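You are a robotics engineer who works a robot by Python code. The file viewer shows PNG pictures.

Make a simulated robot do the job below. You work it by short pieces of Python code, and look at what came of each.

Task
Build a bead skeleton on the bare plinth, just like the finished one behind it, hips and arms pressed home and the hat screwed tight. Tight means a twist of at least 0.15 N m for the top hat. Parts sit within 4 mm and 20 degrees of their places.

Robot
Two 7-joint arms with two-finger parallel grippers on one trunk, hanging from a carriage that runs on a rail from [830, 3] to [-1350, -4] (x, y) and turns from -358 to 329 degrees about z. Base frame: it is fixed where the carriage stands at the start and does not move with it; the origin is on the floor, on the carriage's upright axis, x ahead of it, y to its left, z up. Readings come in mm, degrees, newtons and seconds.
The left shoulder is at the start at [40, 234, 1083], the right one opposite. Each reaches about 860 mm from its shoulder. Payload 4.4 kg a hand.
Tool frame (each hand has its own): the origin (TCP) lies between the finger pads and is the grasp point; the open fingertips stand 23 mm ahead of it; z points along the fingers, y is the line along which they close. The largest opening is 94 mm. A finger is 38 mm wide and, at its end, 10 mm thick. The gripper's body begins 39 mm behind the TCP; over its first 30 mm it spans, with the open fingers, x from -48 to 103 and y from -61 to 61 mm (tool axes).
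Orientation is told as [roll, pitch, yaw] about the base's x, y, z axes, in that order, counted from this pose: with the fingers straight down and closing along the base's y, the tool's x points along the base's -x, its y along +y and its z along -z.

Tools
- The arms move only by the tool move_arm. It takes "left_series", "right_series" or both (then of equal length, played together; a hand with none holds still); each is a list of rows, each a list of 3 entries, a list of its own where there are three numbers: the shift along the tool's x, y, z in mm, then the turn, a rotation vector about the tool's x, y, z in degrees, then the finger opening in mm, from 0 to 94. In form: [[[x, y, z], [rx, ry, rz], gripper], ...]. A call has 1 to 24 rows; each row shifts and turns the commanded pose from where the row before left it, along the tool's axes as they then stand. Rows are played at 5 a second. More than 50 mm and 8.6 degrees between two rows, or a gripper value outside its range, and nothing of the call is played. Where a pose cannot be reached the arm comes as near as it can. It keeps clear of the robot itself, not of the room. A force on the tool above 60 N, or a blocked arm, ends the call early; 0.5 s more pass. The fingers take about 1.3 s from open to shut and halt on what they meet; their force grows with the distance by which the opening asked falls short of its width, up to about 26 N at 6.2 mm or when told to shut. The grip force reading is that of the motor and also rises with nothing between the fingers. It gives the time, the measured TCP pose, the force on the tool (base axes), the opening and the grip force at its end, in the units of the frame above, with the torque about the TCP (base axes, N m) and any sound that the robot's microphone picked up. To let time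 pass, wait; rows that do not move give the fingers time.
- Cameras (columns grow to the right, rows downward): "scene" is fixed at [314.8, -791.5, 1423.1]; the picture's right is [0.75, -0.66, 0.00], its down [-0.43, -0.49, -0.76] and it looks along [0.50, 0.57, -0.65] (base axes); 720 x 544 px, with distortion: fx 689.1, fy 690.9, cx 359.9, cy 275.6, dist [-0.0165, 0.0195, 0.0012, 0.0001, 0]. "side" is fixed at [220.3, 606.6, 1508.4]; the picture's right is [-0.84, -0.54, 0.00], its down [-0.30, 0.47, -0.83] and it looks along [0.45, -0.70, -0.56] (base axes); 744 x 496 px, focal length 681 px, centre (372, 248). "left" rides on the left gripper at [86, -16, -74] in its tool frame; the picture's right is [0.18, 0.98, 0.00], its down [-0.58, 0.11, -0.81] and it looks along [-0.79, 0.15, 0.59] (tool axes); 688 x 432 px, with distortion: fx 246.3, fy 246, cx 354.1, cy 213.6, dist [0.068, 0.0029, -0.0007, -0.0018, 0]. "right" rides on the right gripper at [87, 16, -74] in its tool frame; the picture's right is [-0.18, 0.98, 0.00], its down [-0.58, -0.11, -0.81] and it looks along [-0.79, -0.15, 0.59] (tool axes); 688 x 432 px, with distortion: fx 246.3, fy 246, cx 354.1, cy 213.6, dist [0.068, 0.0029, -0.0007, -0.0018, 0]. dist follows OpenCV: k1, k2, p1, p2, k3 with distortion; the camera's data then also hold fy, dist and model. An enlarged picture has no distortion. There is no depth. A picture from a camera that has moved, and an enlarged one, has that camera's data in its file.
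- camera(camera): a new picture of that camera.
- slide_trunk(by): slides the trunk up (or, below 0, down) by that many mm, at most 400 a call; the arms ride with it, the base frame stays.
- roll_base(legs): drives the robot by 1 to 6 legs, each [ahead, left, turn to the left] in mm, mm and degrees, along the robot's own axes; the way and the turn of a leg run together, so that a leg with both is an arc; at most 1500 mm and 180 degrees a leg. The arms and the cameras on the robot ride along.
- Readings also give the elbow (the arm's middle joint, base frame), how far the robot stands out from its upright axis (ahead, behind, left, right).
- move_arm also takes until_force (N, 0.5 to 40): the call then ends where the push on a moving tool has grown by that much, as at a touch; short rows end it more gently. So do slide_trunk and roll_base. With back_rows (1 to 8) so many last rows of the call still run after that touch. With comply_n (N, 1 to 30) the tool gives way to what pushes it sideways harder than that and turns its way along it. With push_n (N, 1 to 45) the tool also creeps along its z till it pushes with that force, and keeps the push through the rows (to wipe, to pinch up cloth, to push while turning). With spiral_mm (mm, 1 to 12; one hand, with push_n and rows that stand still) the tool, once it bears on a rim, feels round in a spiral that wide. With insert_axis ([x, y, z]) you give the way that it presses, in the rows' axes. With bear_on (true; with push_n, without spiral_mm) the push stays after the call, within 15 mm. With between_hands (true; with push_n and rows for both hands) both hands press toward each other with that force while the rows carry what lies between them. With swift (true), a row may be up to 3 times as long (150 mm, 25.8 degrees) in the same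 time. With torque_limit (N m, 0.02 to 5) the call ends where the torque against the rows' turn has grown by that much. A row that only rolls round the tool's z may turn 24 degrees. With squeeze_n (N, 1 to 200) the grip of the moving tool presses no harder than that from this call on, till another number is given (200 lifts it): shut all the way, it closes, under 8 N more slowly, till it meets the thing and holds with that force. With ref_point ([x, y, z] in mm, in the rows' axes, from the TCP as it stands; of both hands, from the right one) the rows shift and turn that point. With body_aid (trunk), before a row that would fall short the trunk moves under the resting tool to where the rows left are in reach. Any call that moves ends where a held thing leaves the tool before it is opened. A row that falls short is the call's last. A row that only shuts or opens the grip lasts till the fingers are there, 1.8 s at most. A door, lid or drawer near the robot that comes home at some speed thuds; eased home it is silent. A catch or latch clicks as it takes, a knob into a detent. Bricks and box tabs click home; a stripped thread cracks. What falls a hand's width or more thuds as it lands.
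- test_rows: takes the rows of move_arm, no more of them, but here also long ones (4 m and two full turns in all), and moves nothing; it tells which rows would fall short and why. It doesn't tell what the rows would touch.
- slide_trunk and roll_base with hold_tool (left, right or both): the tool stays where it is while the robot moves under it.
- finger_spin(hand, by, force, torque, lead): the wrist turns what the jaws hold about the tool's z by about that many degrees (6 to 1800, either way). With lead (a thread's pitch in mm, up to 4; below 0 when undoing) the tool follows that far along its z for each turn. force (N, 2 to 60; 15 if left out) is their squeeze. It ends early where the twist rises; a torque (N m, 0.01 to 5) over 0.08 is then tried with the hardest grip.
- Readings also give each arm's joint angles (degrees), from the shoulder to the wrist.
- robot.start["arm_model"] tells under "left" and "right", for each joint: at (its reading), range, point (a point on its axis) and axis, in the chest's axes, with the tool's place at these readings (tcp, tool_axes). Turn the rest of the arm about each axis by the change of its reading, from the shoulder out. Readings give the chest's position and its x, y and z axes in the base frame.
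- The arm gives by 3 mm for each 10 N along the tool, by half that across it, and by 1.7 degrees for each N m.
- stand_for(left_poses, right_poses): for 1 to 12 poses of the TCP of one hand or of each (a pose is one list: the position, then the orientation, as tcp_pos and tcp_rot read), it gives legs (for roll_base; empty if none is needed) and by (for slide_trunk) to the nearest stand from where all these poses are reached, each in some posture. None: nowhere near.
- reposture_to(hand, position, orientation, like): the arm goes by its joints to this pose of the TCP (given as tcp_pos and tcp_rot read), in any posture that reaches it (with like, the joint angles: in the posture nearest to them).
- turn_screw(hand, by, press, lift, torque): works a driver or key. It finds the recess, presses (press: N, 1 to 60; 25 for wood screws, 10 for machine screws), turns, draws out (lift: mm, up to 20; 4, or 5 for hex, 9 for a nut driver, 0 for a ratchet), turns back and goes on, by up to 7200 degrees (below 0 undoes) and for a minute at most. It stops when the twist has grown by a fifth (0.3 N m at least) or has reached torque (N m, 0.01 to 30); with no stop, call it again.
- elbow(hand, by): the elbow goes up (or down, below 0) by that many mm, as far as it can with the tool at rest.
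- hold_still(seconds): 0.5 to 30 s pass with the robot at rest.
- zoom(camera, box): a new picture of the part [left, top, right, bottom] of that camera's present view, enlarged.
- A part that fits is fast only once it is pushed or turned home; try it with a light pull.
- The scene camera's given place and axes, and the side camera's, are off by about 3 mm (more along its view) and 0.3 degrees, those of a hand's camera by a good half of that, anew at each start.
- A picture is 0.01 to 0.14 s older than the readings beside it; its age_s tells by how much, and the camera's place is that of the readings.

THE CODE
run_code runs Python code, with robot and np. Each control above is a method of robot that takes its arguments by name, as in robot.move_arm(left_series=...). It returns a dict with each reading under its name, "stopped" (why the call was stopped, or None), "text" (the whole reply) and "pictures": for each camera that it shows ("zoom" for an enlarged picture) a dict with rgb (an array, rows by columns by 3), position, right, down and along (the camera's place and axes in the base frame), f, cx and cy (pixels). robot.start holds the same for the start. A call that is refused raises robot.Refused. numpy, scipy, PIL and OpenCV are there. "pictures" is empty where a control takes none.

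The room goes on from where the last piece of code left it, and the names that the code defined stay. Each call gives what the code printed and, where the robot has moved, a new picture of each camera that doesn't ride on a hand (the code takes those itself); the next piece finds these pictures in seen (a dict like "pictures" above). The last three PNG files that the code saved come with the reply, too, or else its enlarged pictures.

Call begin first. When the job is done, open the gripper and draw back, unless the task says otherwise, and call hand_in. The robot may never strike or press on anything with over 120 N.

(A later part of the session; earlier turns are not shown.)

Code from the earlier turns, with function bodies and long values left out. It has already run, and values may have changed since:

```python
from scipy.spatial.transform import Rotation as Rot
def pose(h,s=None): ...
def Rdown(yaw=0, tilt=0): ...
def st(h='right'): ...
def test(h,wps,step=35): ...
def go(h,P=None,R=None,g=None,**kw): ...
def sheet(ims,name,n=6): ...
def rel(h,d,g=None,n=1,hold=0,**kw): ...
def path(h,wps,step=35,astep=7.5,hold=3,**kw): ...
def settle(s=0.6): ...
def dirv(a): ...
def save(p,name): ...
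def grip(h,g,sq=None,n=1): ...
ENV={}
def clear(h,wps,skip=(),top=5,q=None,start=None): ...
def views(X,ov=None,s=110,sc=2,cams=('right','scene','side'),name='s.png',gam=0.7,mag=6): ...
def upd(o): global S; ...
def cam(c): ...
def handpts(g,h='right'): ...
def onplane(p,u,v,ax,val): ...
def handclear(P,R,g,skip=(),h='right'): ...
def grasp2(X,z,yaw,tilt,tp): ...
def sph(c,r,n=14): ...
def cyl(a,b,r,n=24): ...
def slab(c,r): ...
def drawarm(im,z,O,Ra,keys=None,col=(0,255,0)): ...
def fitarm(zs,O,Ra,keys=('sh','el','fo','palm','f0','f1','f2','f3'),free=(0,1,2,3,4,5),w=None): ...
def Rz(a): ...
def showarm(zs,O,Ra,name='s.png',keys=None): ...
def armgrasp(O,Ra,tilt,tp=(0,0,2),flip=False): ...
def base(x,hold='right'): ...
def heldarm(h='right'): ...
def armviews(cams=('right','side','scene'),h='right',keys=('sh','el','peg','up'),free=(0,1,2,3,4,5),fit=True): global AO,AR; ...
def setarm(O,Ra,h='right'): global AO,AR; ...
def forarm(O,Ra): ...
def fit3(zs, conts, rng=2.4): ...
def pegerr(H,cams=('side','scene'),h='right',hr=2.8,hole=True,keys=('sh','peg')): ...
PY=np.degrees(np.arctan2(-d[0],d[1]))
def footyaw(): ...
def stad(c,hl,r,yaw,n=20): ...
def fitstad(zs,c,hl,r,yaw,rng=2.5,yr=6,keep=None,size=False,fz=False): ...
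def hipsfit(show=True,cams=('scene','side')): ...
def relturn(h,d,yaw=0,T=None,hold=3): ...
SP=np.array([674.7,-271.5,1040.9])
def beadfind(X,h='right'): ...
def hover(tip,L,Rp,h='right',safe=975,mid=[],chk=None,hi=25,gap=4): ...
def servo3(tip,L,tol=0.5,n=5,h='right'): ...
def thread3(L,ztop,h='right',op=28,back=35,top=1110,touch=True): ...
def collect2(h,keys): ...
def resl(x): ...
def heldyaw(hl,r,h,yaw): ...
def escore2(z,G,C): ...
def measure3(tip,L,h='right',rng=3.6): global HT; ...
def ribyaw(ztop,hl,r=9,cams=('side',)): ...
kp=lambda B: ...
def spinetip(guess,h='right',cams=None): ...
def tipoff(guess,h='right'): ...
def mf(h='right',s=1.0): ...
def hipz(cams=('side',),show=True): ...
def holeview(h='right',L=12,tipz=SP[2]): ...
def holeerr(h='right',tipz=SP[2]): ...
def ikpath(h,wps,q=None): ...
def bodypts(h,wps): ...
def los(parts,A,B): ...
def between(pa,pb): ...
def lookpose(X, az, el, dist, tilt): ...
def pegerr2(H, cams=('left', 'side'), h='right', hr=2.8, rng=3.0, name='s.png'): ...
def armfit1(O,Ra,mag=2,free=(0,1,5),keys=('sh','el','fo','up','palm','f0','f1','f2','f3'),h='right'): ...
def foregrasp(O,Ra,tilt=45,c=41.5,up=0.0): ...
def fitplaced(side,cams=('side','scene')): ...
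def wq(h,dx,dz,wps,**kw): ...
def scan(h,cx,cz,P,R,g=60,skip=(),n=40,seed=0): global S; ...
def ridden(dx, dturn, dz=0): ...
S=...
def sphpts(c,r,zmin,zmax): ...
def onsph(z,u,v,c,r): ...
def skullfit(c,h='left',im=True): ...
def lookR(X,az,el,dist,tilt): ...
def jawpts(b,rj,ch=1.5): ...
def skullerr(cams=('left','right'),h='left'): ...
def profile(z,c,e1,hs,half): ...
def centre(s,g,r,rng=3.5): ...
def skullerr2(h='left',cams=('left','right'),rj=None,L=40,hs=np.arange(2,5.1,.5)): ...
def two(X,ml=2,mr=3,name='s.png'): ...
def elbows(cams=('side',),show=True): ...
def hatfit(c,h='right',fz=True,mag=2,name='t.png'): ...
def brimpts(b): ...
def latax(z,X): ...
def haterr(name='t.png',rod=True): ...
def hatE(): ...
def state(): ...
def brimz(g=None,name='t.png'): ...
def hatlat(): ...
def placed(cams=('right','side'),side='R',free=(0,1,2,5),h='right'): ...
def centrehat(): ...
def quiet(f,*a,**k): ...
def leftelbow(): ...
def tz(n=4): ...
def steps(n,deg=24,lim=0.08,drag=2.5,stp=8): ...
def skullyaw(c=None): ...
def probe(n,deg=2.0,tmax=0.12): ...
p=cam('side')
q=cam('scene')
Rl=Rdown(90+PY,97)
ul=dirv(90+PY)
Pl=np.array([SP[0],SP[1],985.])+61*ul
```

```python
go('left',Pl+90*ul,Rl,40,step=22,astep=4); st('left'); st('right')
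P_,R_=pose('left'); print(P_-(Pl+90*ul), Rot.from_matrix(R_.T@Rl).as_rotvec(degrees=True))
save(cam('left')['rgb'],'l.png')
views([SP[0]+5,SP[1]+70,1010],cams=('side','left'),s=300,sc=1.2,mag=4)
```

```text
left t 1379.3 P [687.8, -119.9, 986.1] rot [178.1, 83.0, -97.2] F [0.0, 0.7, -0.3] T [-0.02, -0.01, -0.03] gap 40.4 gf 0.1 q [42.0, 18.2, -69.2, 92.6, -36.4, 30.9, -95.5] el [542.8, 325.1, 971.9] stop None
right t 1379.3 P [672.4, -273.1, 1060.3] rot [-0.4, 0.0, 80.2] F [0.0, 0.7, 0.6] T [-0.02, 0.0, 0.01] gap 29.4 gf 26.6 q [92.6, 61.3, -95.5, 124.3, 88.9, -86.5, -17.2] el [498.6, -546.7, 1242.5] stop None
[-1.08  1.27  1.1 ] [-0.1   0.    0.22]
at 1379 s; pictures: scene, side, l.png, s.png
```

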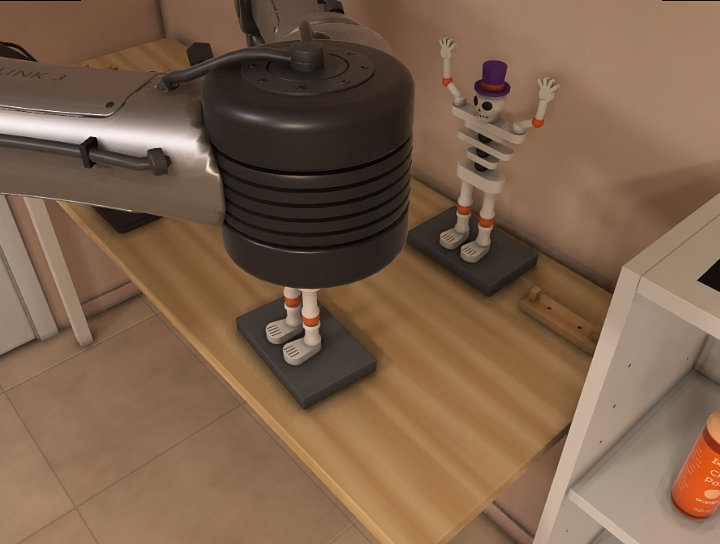

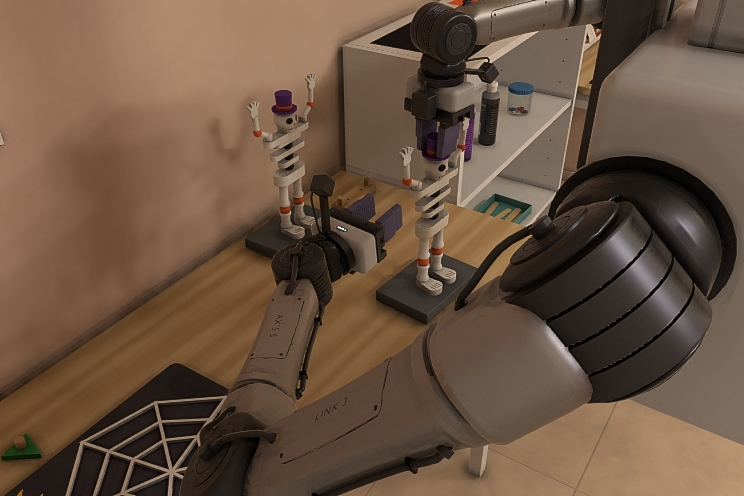

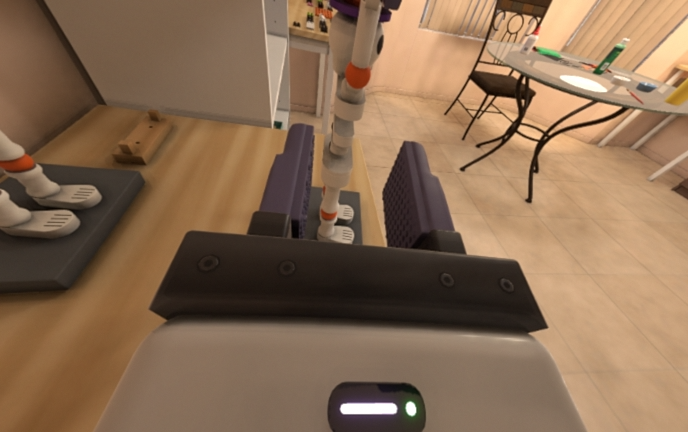

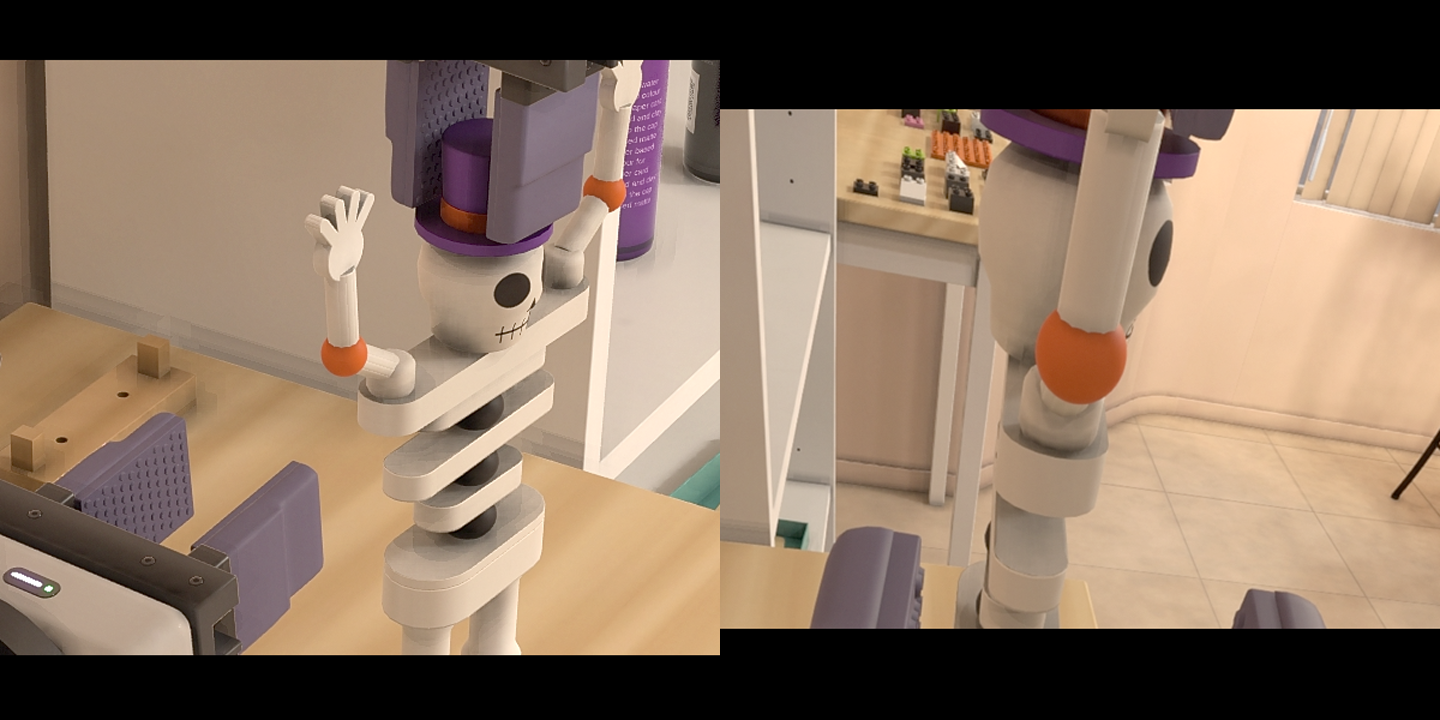

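```python
go('left',Pl+35*ul,Rl,40,step=10,until_force=3); settle(0.5); st('left')
cb=np.array([SP[0],SP[1],992.])
def barov(d=np.zeros(3)): 
    return [(stad(cb+d,59.5,11,90+PY),(0,255,0)),(stad(cb+d-[0,0,12],59.5,11,90+PY),(0,255,255))]
zs=views(cb+50*ul,ov=barov(),cams=('side','left'),s=200,sc=1.8,mag=6)
```

```text
pos err [-1.29  2.68 -0.4 ]
left t 1382.6 P [685.0, -179.1, 985.4] rot [178.2, 83.0, -97.0] F [-0.4, -1.2, 0.7] T [-0.01, -0.02, -0.03] gap 40.4 gf 0.1 q [42.9, 10.3, -70.8, 86.9, -38.3, 28.5, -95.4] el [551.9, 271.5, 969.5] stop None
at 1383 s; pictures: scene, side, s.png
```

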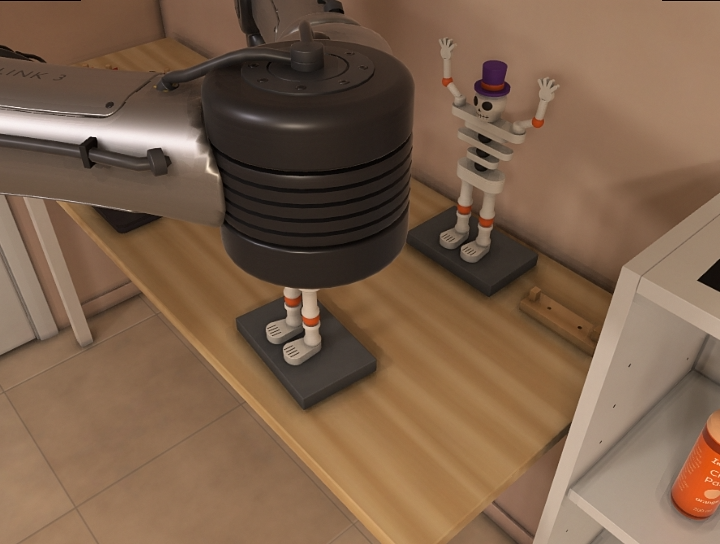

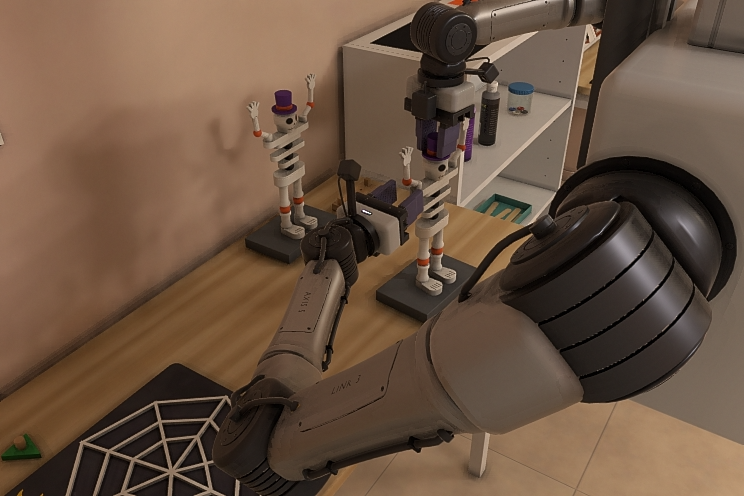

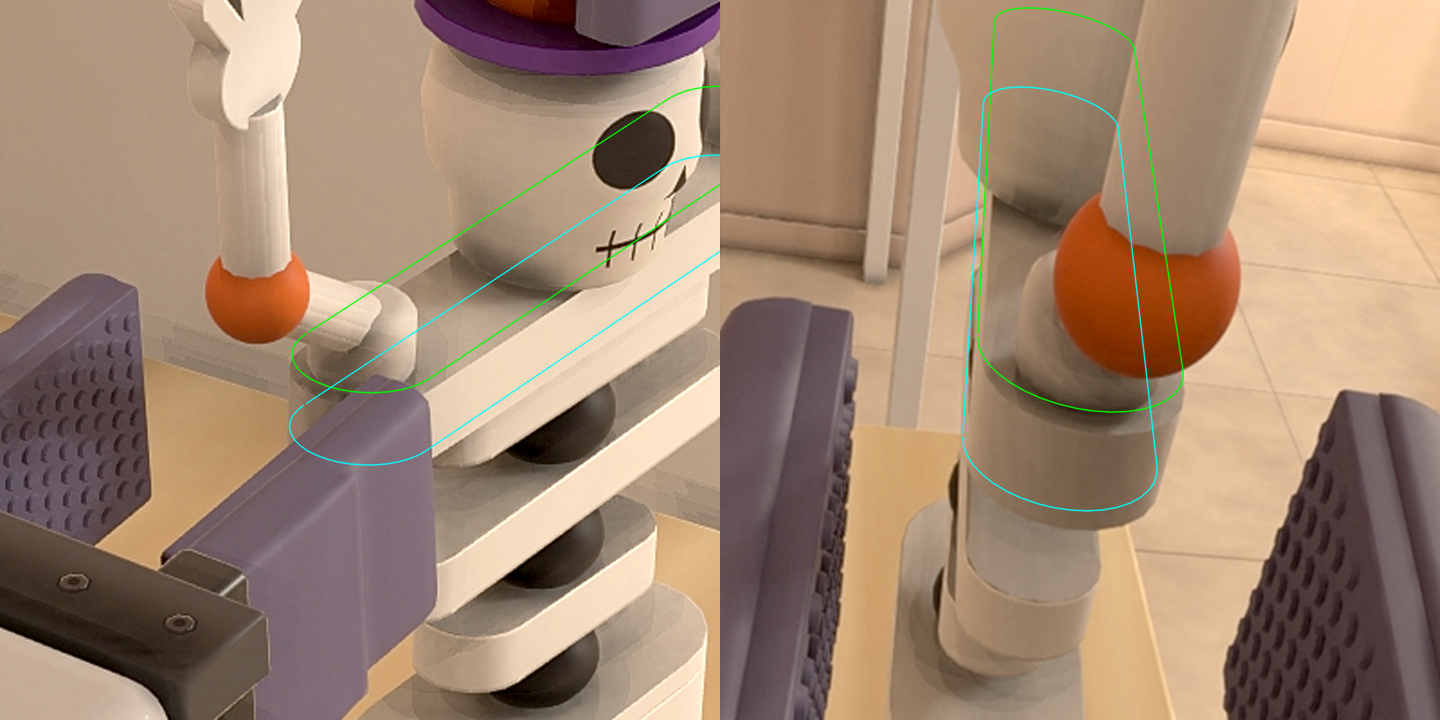

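```python
nl=dirv(PY); Pl2=Pl-0.5*nl+[0,0,-1]
P_=pose('left')[0]; d=Pl2-P_; dl=d-(d@ul)*ul
rel('left',dl,n=2,hold=2); st('left')
rel('left',(d@ul+3)*ul,n=7,until_force=2); settle(0.5); st('left'); print(pose('left')[0]-Pl2); mf('left'); mf('right')
zs=views(cb+50*ul+[0,0,10],ov=barov(np.array([0,0,-1.5])),cams=('side','left'),s=200,sc=1.8,mag=5)
```

```text
left t 1383.5 P [682.7, -179.3, 982.3] rot [178.2, 83.0, -97.0] F [0.4, -0.1, 0.6] T [0.01, -0.03, 0.01] gap 40.4 gf 0.0 q [42.6, 10.4, -70.9, 87.1, -38.4, 28.4, -95.6] el [550.1, 272.9, 966.5] stop None
left t 1385.8 P [681.7, -207.2, 982.8] rot [178.2, 83.0, -97.2] F [0.6, 0.1, -0.1] T [0.0, 0.01, -0.02] gap 40.4 gf 0.1 q [42.9, 6.4, -71.4, 83.7, -39.2, 27.7, -95.8] el [552.9, 244.8, 966.2] stop None
[ 1.77  3.52 -1.2 ]
left P [680.3, -206.9, 983.8] meanF [-0.04, 0.16, -0.14] T [0.01, -0.02, 0.02] gap 40.4 gf 0.0
right P [672.4, -273.1, 1060.3] meanF [0.07, -0.14, 0.24] T [-0.03, -0.01, -0.06] gap 29.4 gf 25.8
at 1388 s; pictures: scene, side, s.png
```

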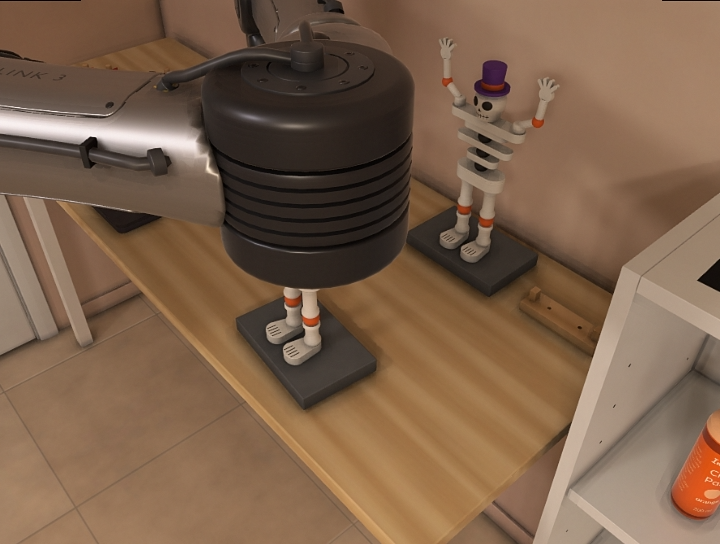

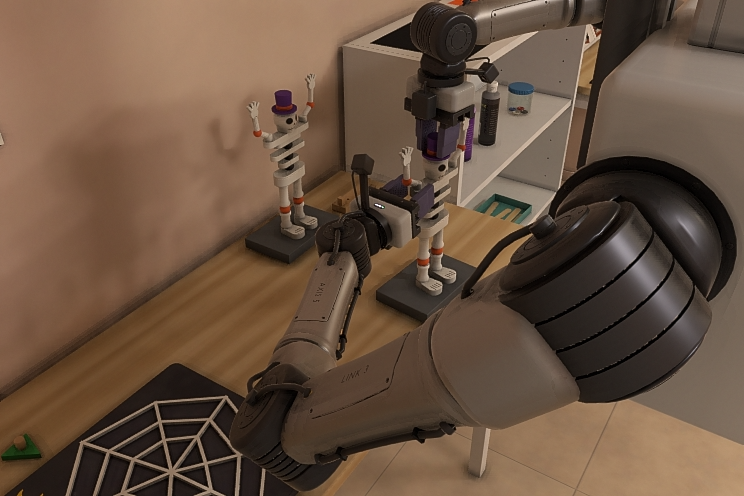

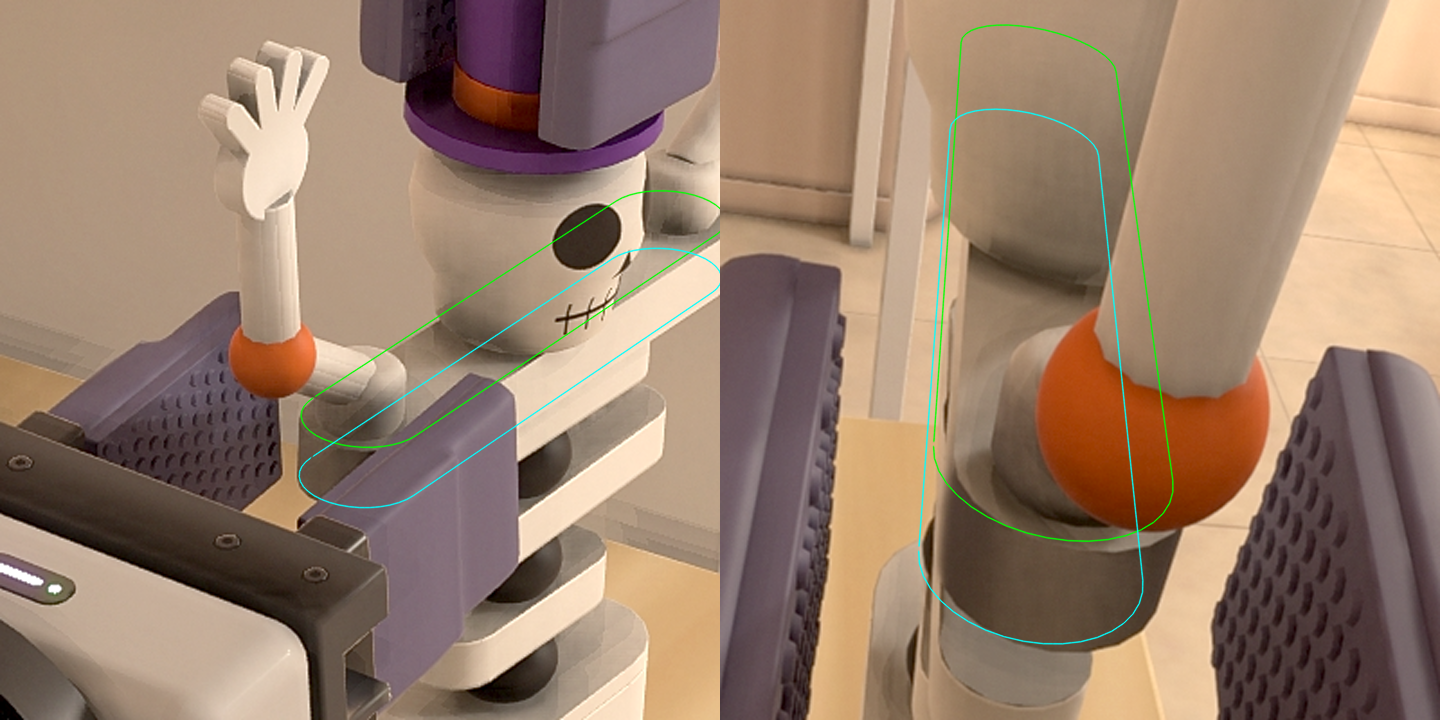

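```python
rel('left',-1.2*nl-3*ul,n=2,hold=3); st('left')
grip('left',28,n=3); mf('left')
zs=views(cb+50*ul+[0,0,0],ov=None,cams=('side','left'),s=200,sc=1.8,mag=5)
```

```text
left t 1388.9 P [679.1, -208.5, 983.0] rot [178.2, 83.0, -97.2] F [0.2, -0.2, -0.3] T [0.06, -0.02, -0.02] gap 40.4 gf 0.0 q [42.9, 6.2, -71.5, 83.8, -39.3, 27.3, -95.7] el [554.9, 248.5, 969.4] stop None
left P [679.0, -208.5, 983.4] meanF [-0.05, 0.34, -0.13] T [0.03, 0.01, 0.01] gap 28.6 gf 0.1
at 1391 s; pictures: scene, side, s.png
```

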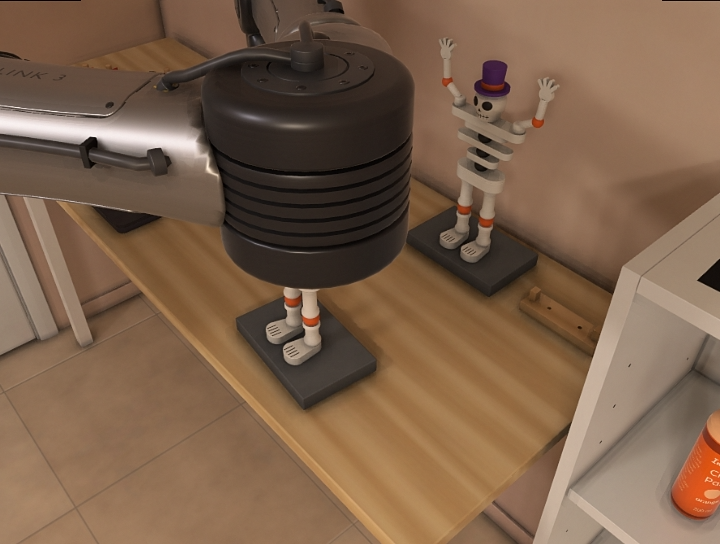

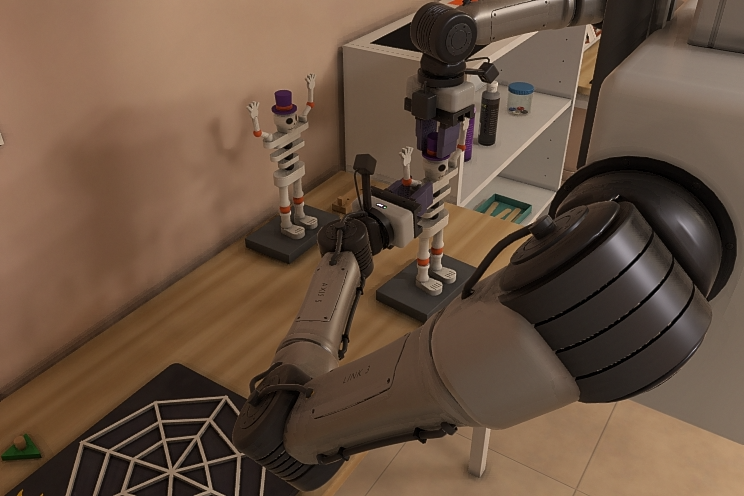

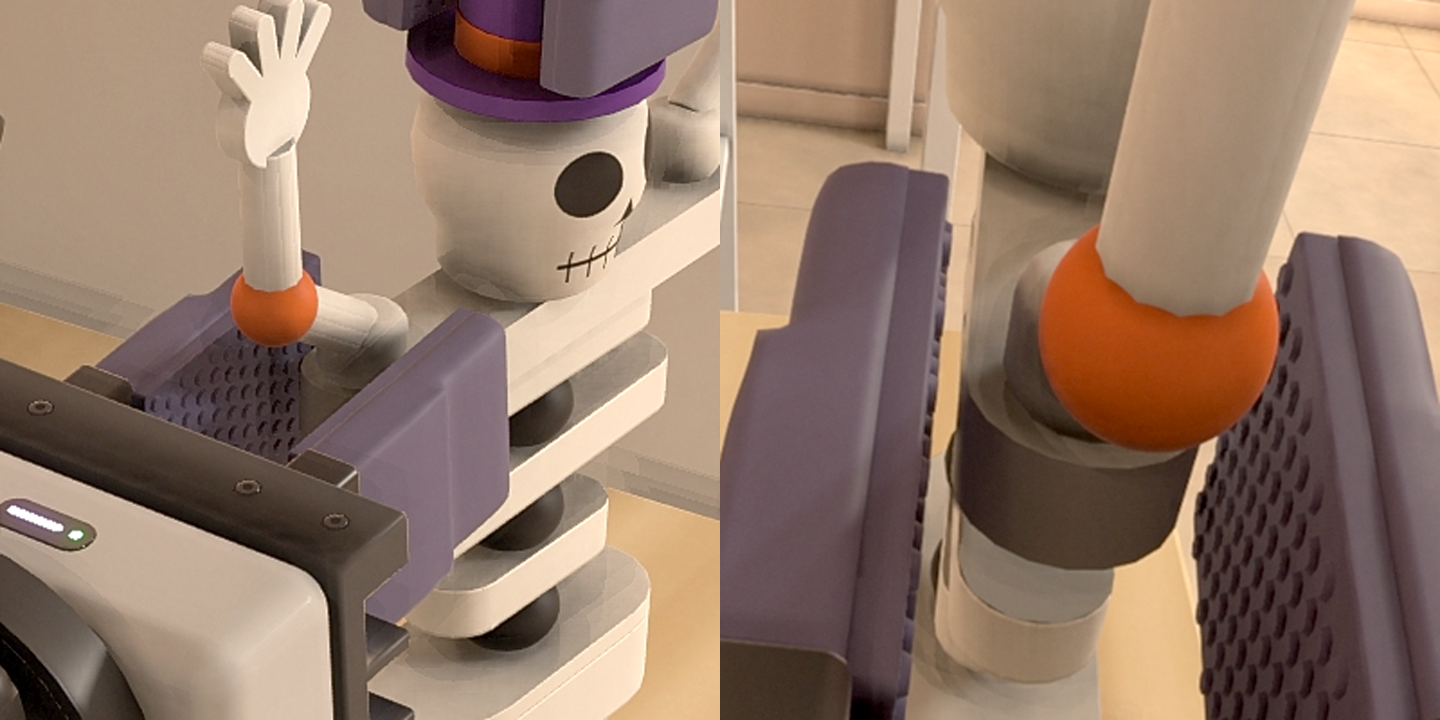

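```python
grip('left',0,sq=6); mf('left'); mf('right')
grip('left',0,sq=14); mf('left'); mf('right')
print('bar',leftelbow()); skullyaw(); hipz()
zs=views(cb+25*ul+[0,0,0],ov=None,cams=('side','left'),s=240,sc=1.5,mag=5)
```

```text
left P [679.1, -208.5, 983.3] meanF [0.32, 0.08, 0.01] T [0.02, -0.03, 0.02] gap 22.1 gf 4.7
right P [672.4, -273.1, 1060.3] meanF [-0.12, 0.13, 0.08] T [0.01, 0.04, 0.04] gap 29.4 gf 25.7
left P [679.1, -208.5, 983.3] meanF [-0.04, 0.37, 0.03] T [0.0, -0.02, 0.0] gap 21.4 gf 11.9
right P [672.4, -273.1, 1060.3] meanF [0.0, 0.0, -0.04] T [0.05, 0.01, -0.03] gap 29.4 gf 25.7
bar 0.18573500894700537
eye [131.84 163.58] skull yaw off 1.0
hips top [ 674.92 -271.72  912.45] 0.2878677440201716
at 1397 s; pictures: scene, side, h.png, s.png
```

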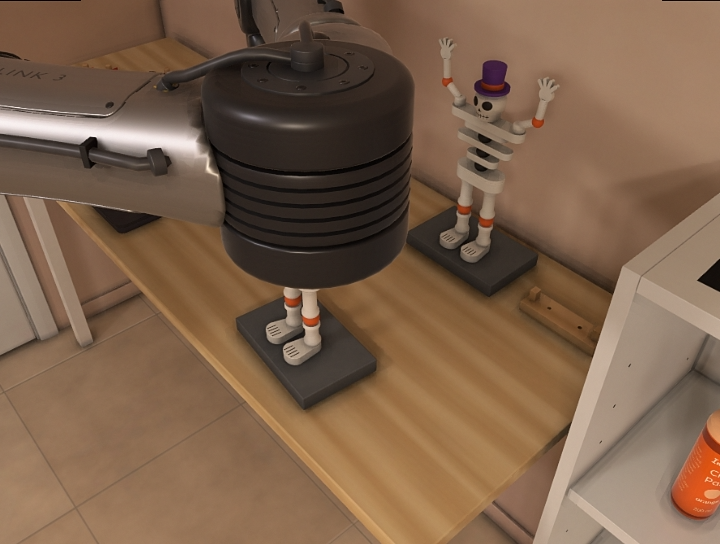

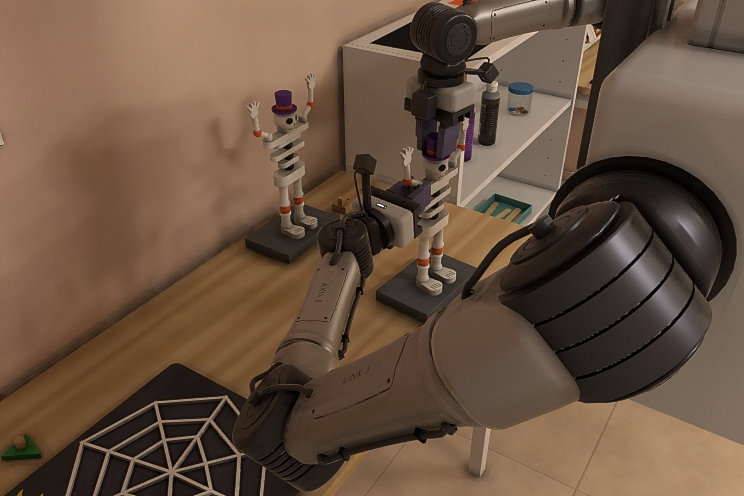

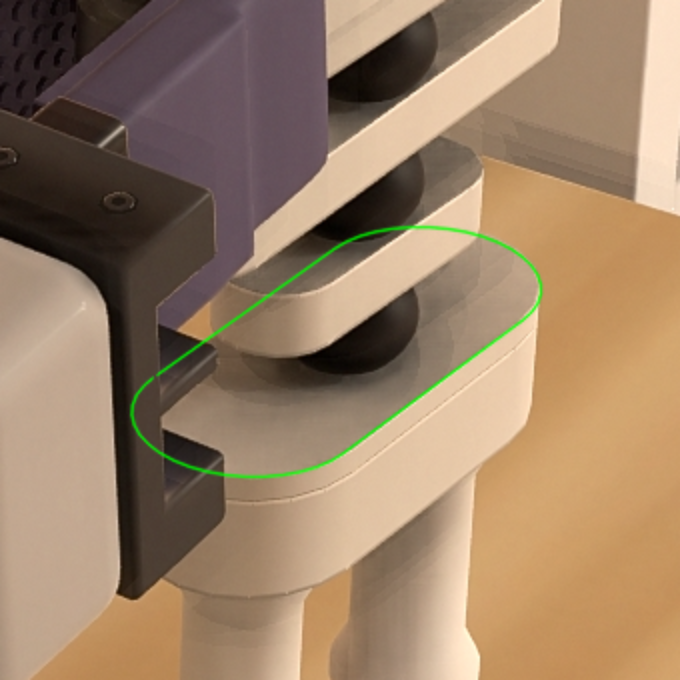

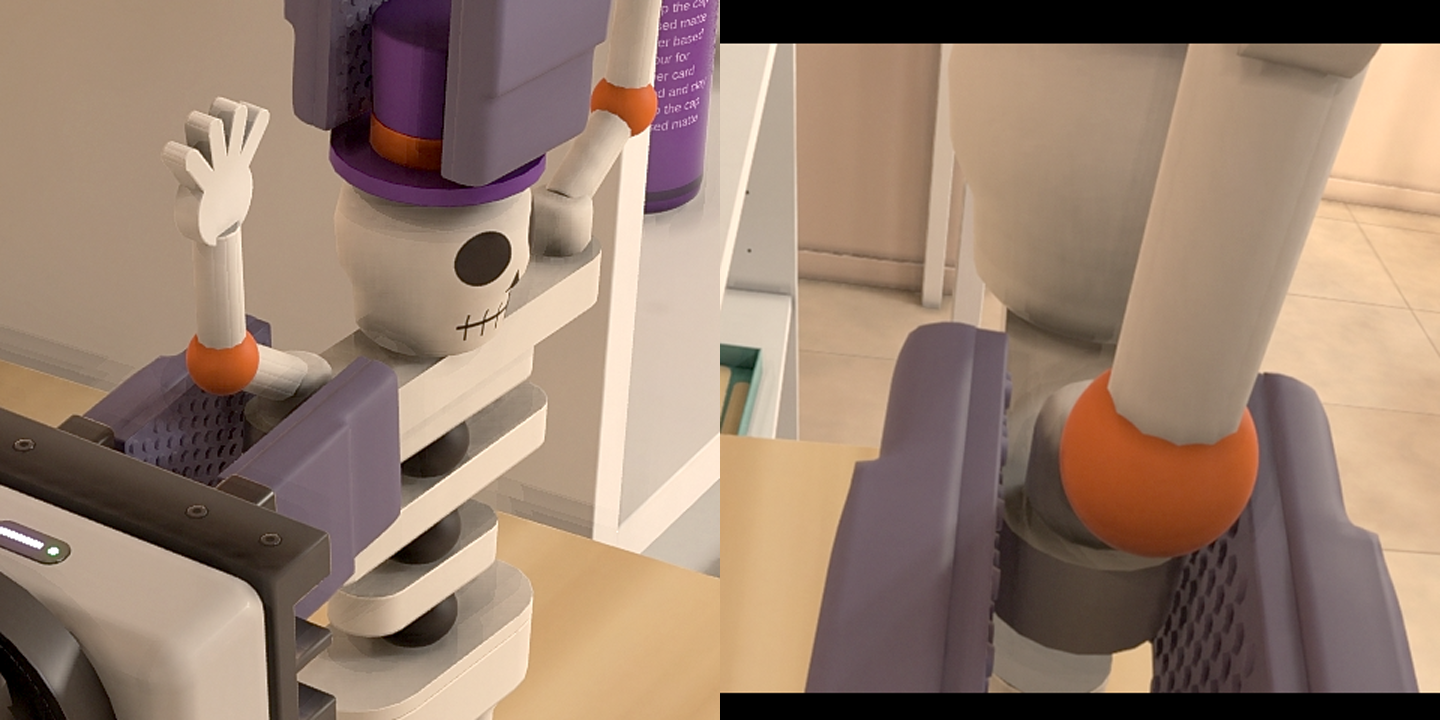

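```python
def tmean(n=6):
    v=[];F=[];L=[]
    for i in range(n):
        settle(0.5); v.append(S['right_torque']); F.append(S['right_mean force']); L.append(S['left_mean force']+S['left_torque'])
    return np.mean(v,0),np.mean(F,0),np.mean(L,0)
def turn(n,deg=8,tmax=0.1,kmin=-10):
    for i in range(n):
        o=upd(robot.move_arm(right_series=[[[0,0,deg/720],[0,0,deg/2],0.0]]*2+[[[0,0,0],[0,0,0],0.0]]))
        t0=S['right_torque'][2]
        T,F,L=tmean(5); k=quiet(skullyaw); y=leftelbow()
        print('yaw %.1f'%S['right_tcp_rot'][2],'t0',t0,'T',T.round(3),'F',F.round(1),'L',L.round(2),'bar %.1f skull %.1f'%(y,k),o['stopped'] or '')
        if o['stopped'] or T[2]>tmax or not(k>kmin): break
print(tmean(8))
turn(6)
views([SP[0],SP[1],1000],cams=('side',),s=240,sc=1.5);
```

```text
(array([ 0.,  0., -0.]), array([-0.01,  0.03,  0.11]), array([ 0.01,  0.02,  0.26, -0.01,  0.  , -0.  ]))
yaw 72.4 t0 0.04 T [0.01 0.01 0.03] F [ 0.1 -0.3 -0.1] L [-0.42  0.11 -0.05  0.02  0.01 -0.02] bar 0.3 skull 1.3 
yaw 64.2 t0 0.07 T [-0.01 -0.    0.03] F [-0.4  0.4  0.2] L [ 0.35 -0.38  0.05  0.03  0.03  0.02] bar 0.1 skull 1.5 
yaw 56.5 t0 0.11 T [-0.01 -0.01  0.03] F [-0.2  0.1 -0.1] L [ 0.12 -0.12  0.15  0.03  0.03 -0.01] bar 0.1 skull 1.7 
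yaw 48.5 t0 0.09 T [0.01 0.   0.  ] F [ 0.5 -0.1 -0.1] L [-0.17  0.13  0.06  0.06 -0.02 -0.03] bar 0.2 skull 1.1 
yaw 40.4 t0 0.09 T [0.   0.   0.05] F [-0.1 -0.  -0.1] L [ 0.24 -0.22  0.02  0.04  0.01 -0.01] bar 0.1 skull 0.9 
yaw 32.3 t0 0.05 T [ 0.01 -0.01  0.04] F [ 0.  -0.1  0.2] L [ 0.02  0.19 -0.02  0.06  0.   -0.01] bar 0.1 skull 1.2
at 1421 s; pictures: scene, side, s.png
```

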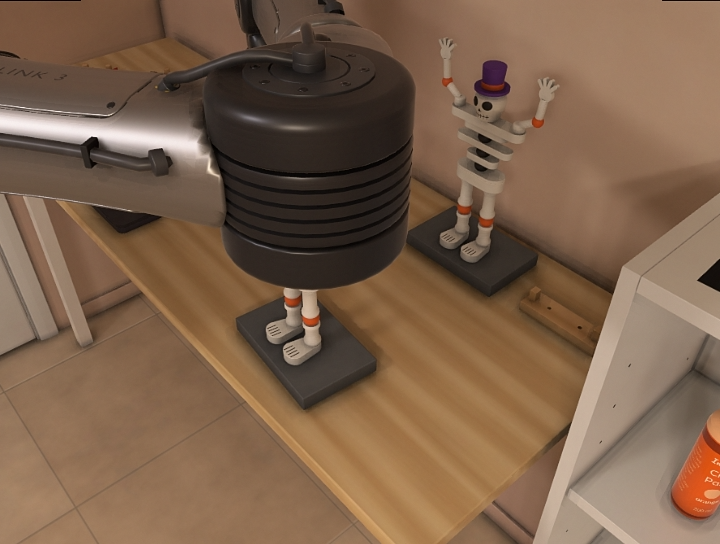

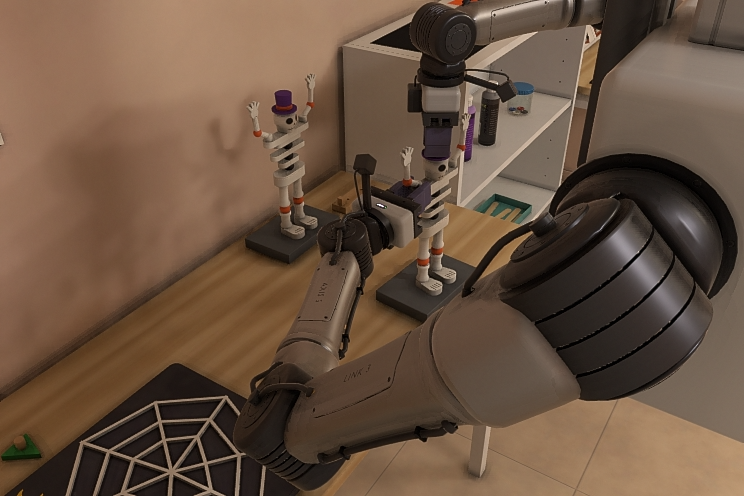

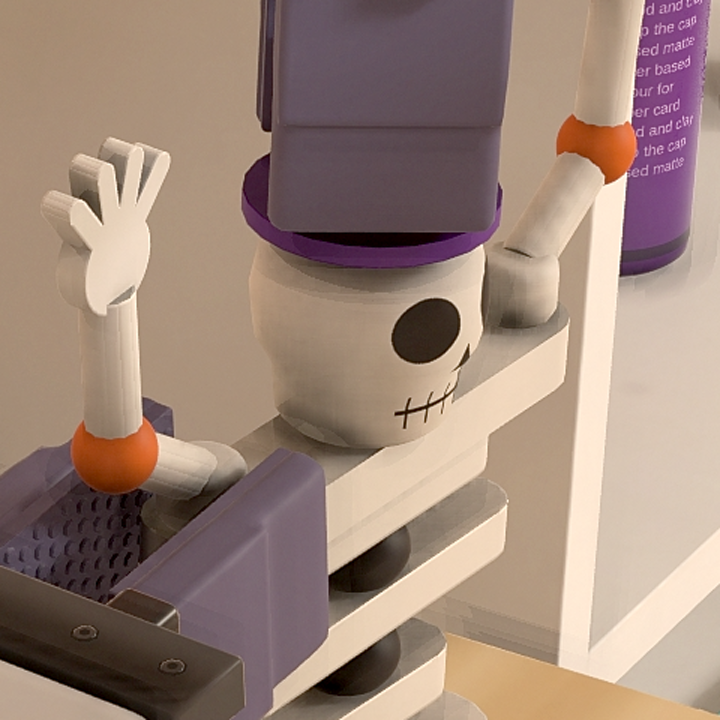

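```python
pl=bodypts('left',[(pose('left')[0],pose('left')[1],0)])
for yw in (0,-30,-60,-90):
    pr=bodypts('right',[(pose('right')[0],Rdown(yw,0),0)]); print(yw,between(pl,pr))
turn(8)
views([SP[0],SP[1],1000],cams=('side',),s=240,sc=1.5);
```

```text
0 (41, 'finger', 'finger')
-30 (41, 'finger', 'finger')
-60 (40, 'finger', 'finger')
-90 (37, 'cam', 'cam')
yaw 24.6 t0 0.09 T [-0.    0.01  0.04] F [ 0.2 -0.1 -0.4] L [ 0.13 -0.11 -0.02  0.04 -0.    0.  ] bar 0.1 skull 0.8 
yaw 16.6 t0 0.08 T [-0.03 -0.01  0.03] F [ 0.5  0.  -2.5] L [ 0.14  0.25  0.42  0.02 -0.03 -0.02] bar 0.1 skull 0.7 
yaw 8.5 t0 0.07 T [-0.12 -0.01  0.02] F [ 0.2 -0.6 -0.7] L [ 0.26  0.27 -0.08  0.04 -0.01 -0.02] bar 0.4 skull 0.4 
yaw 0.3 t0 0.1 T [-0.   -0.01  0.06] F [ 0.1 -0.2 -2.6] L [ 0.41  0.08  0.22 -0.02 -0.02  0.  ] bar 0.5 skull 0.7 
yaw -7.7 t0 0.1 T [-0.02  0.    0.03] F [ 0.1  0.  -2.5] L [ 0.6   0.01  0.28 -0.02  0.    0.01] bar 0.4 skull 0.0 
yaw -15.6 t0 0.07 T [ 0.01 -0.02  0.04] F [ 0.1  0.1 -0.7] L [ 0.35 -0.07 -0.01  0.01 -0.02  0.  ] bar 0.3 skull 0.6 
yaw -23.6 t0 0.08 T [-0.01 -0.01  0.02] F [-0.3 -0.2  0.1] L [ 0.63 -0.11  0.13  0.04  0.    0.02] bar 0.3 skull 0.4 
yaw -31.6 t0 0.11 T [ 0.02 -0.01  0.06] F [-0.4 -0.2  0.1] L [ 0.57  0.2   0.    0.02 -0.    0.03] bar 0.3 skull -0.1
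at 1454 s; pictures: scene, side, s.png
```

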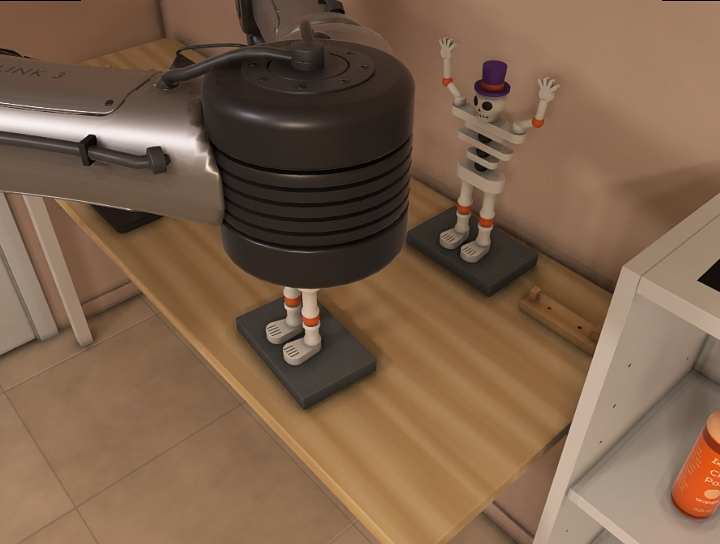

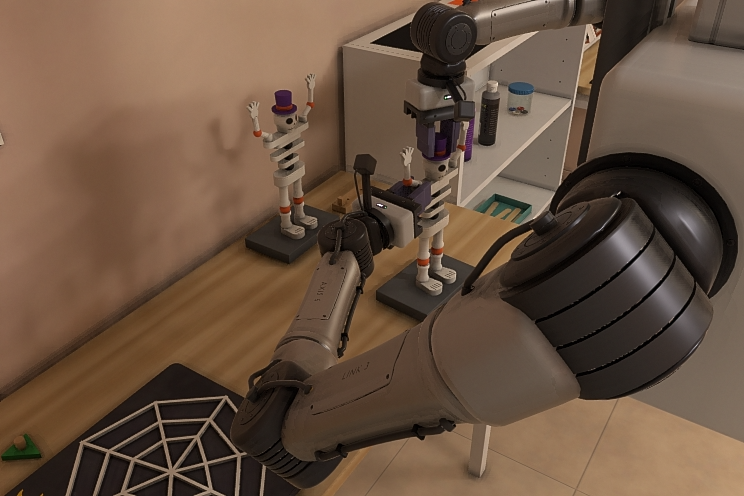

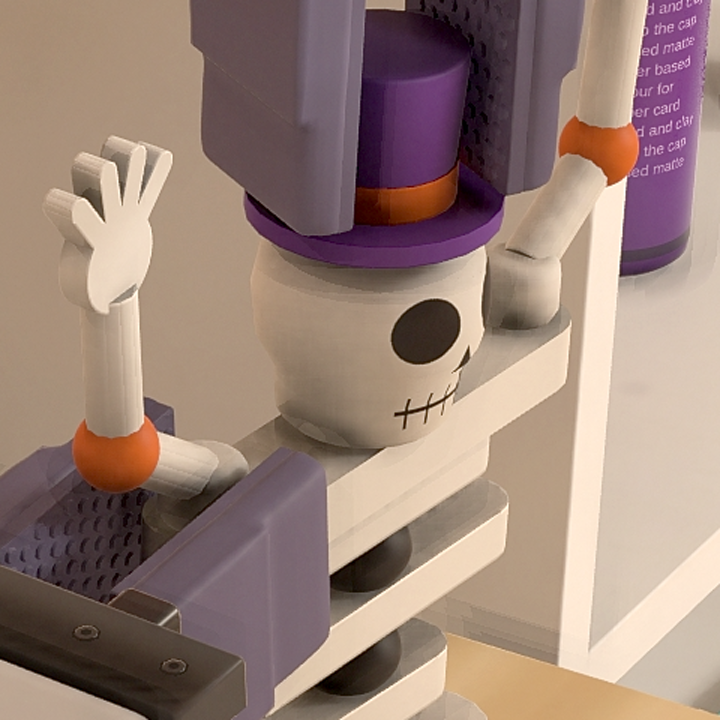

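```python
turn(7); st('right')
brimz()
```

```text
yaw -39.6 t0 0.1 T [0.03 0.04 0.07] F [-1.   0.9 -2.6] L [ 1.32 -0.52  0.55  0.02  0.04  0.05] bar 0.3 skull 0.2 
yaw -47.8 t0 0.1 T [-0.01 -0.01  0.04] F [-0.2  0.4 -0.1] L [ 0.8  -0.61  0.14  0.04  0.01  0.05] bar 0.3 skull 0.1 
yaw -55.7 t0 0.09 T [ 0.01 -0.02  0.05] F [-0.4 -0.1  0.2] L [ 0.79  0.08 -0.05  0.05  0.    0.03] bar 0.3 skull -0.5 
yaw -63.8 t0 0.12 T [-0.   -0.    0.06] F [-0.2  0.  -0. ] L [ 0.77  0.04  0.1   0.04 -0.03  0.03] bar 0.3 skull -0.3 
yaw -71.5 t0 0.14 T [ 0.01 -0.01  0.06] F [-0.3 -0.1 -0.1] L [ 0.63  0.15  0.11  0.01 -0.01  0.01] bar 0.3 skull -0.5 
yaw -79.7 t0 0.13 T [-0.01  0.    0.06] F [ 0.1 -0.2 -0. ] L [ 0.5   0.12  0.02  0.04 -0.03  0.01] bar 0.3 skull -0.8 
yaw -87.9 t0 0.16 T [-0.01  0.    0.07] F [-0.  -0.3 -0.1] L [ 0.52  0.24  0.16  0.01 -0.01 -0.01] bar 0.3 skull -0.7 
right t 1485.1 P [672.9, -272.4, 1059.9] rot [0.2, -0.1, -87.9] F [0.4, 0.4, 0.1] T [-0.01, -0.03, 0.06] gap 29.4 gf 26.4 q [91.8, 61.4, -95.0, 124.2, 88.7, -86.6, 150.6] el [498.4, -546.7, 1240.5] stop None
hips top [ 678.12 -271.72  916.1 ] 0.28198253931469863
brim [ 673.85 -271.93 1033.7 ] above hips top 117.60
at 1487 s; pictures: scene, side, t.png, h.png
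```

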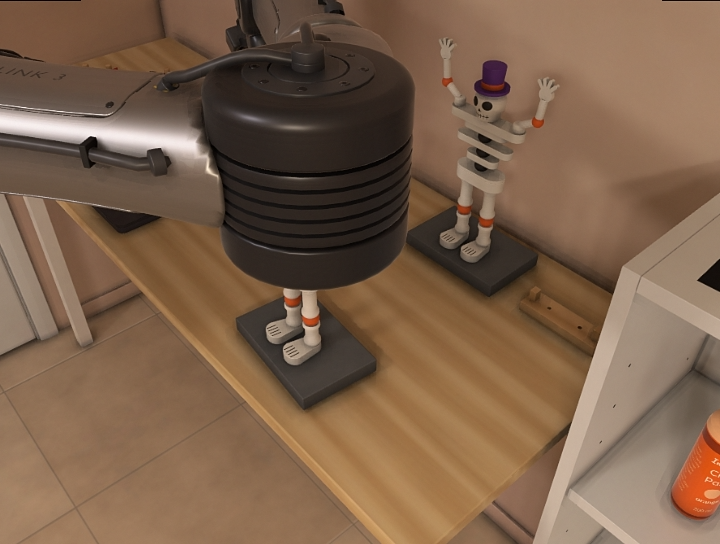

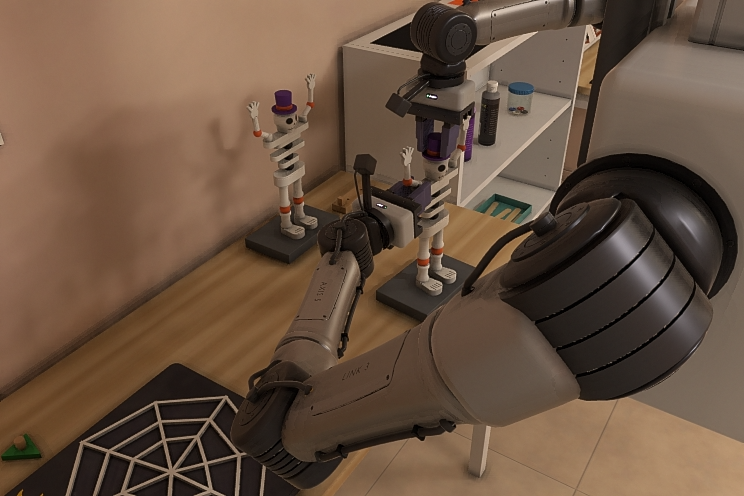

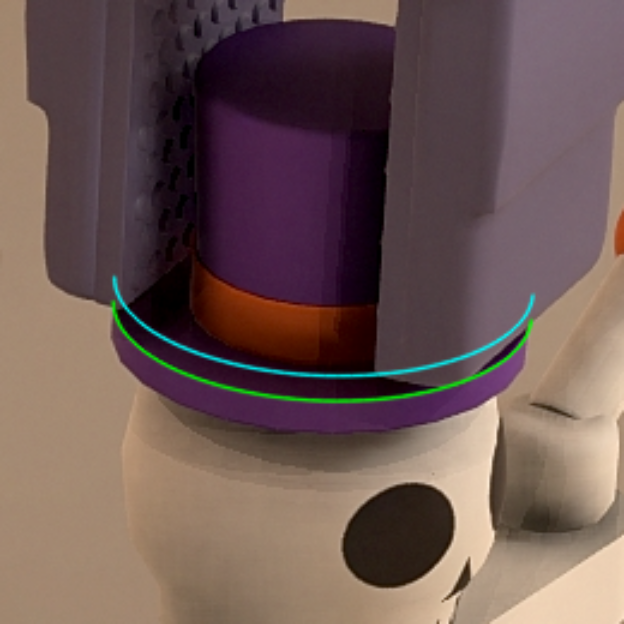

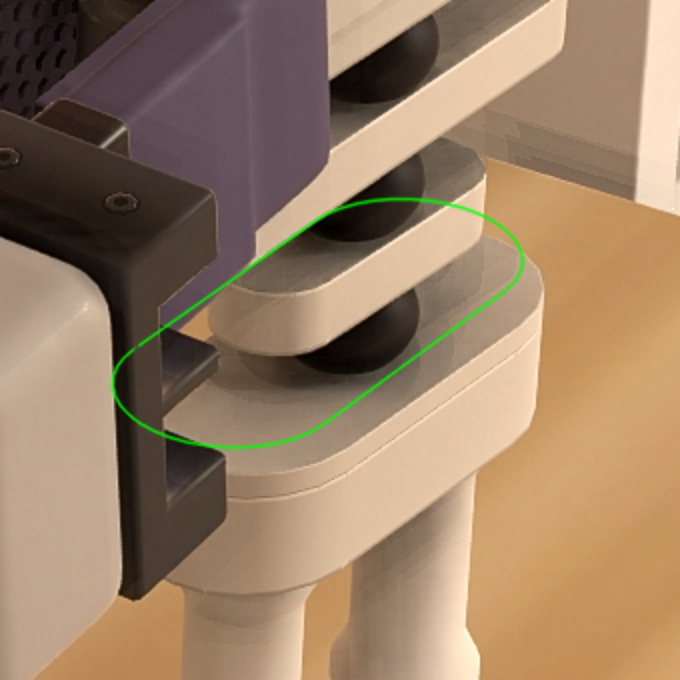

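```python
grip('right',40); mf('left'); 
upd(robot.move_arm(right_series=[[[0,0,0],[0,0,-22.5],40.]]*11+[[[0,0,0],[0,0,0],40.]]*3)); st('right')
print(hatlat())
views([SP[0],SP[1],1030],cams=('side','right'),s=240,sc=1.5);
```

```text
left P [679.0, -208.8, 983.2] meanF [0.21, -0.19, -0.26] T [0.0, 0.0, 0.02] gap 21.4 gf 12.1
right t 1494.4 P [673.4, -272.6, 1060.3] rot [-0.1, 0.3, 159.9] F [0.4, -0.1, -0.2] T [-0.01, 0.02, -0.01] gap 40.1 gf 0.1 q [91.5, 61.4, -94.8, 124.2, 88.3, -86.5, -97.0] el [494.6, -546.6, 1243.4] stop None
yaw 159.9 P [ 673.4 -272.6 1060.3] lat 0.21 along 2.72 0.48
(array([-0.51, -0.86]), np.float64(0.2112330369171793))
at 1495 s; pictures: scene, side, s.png
```

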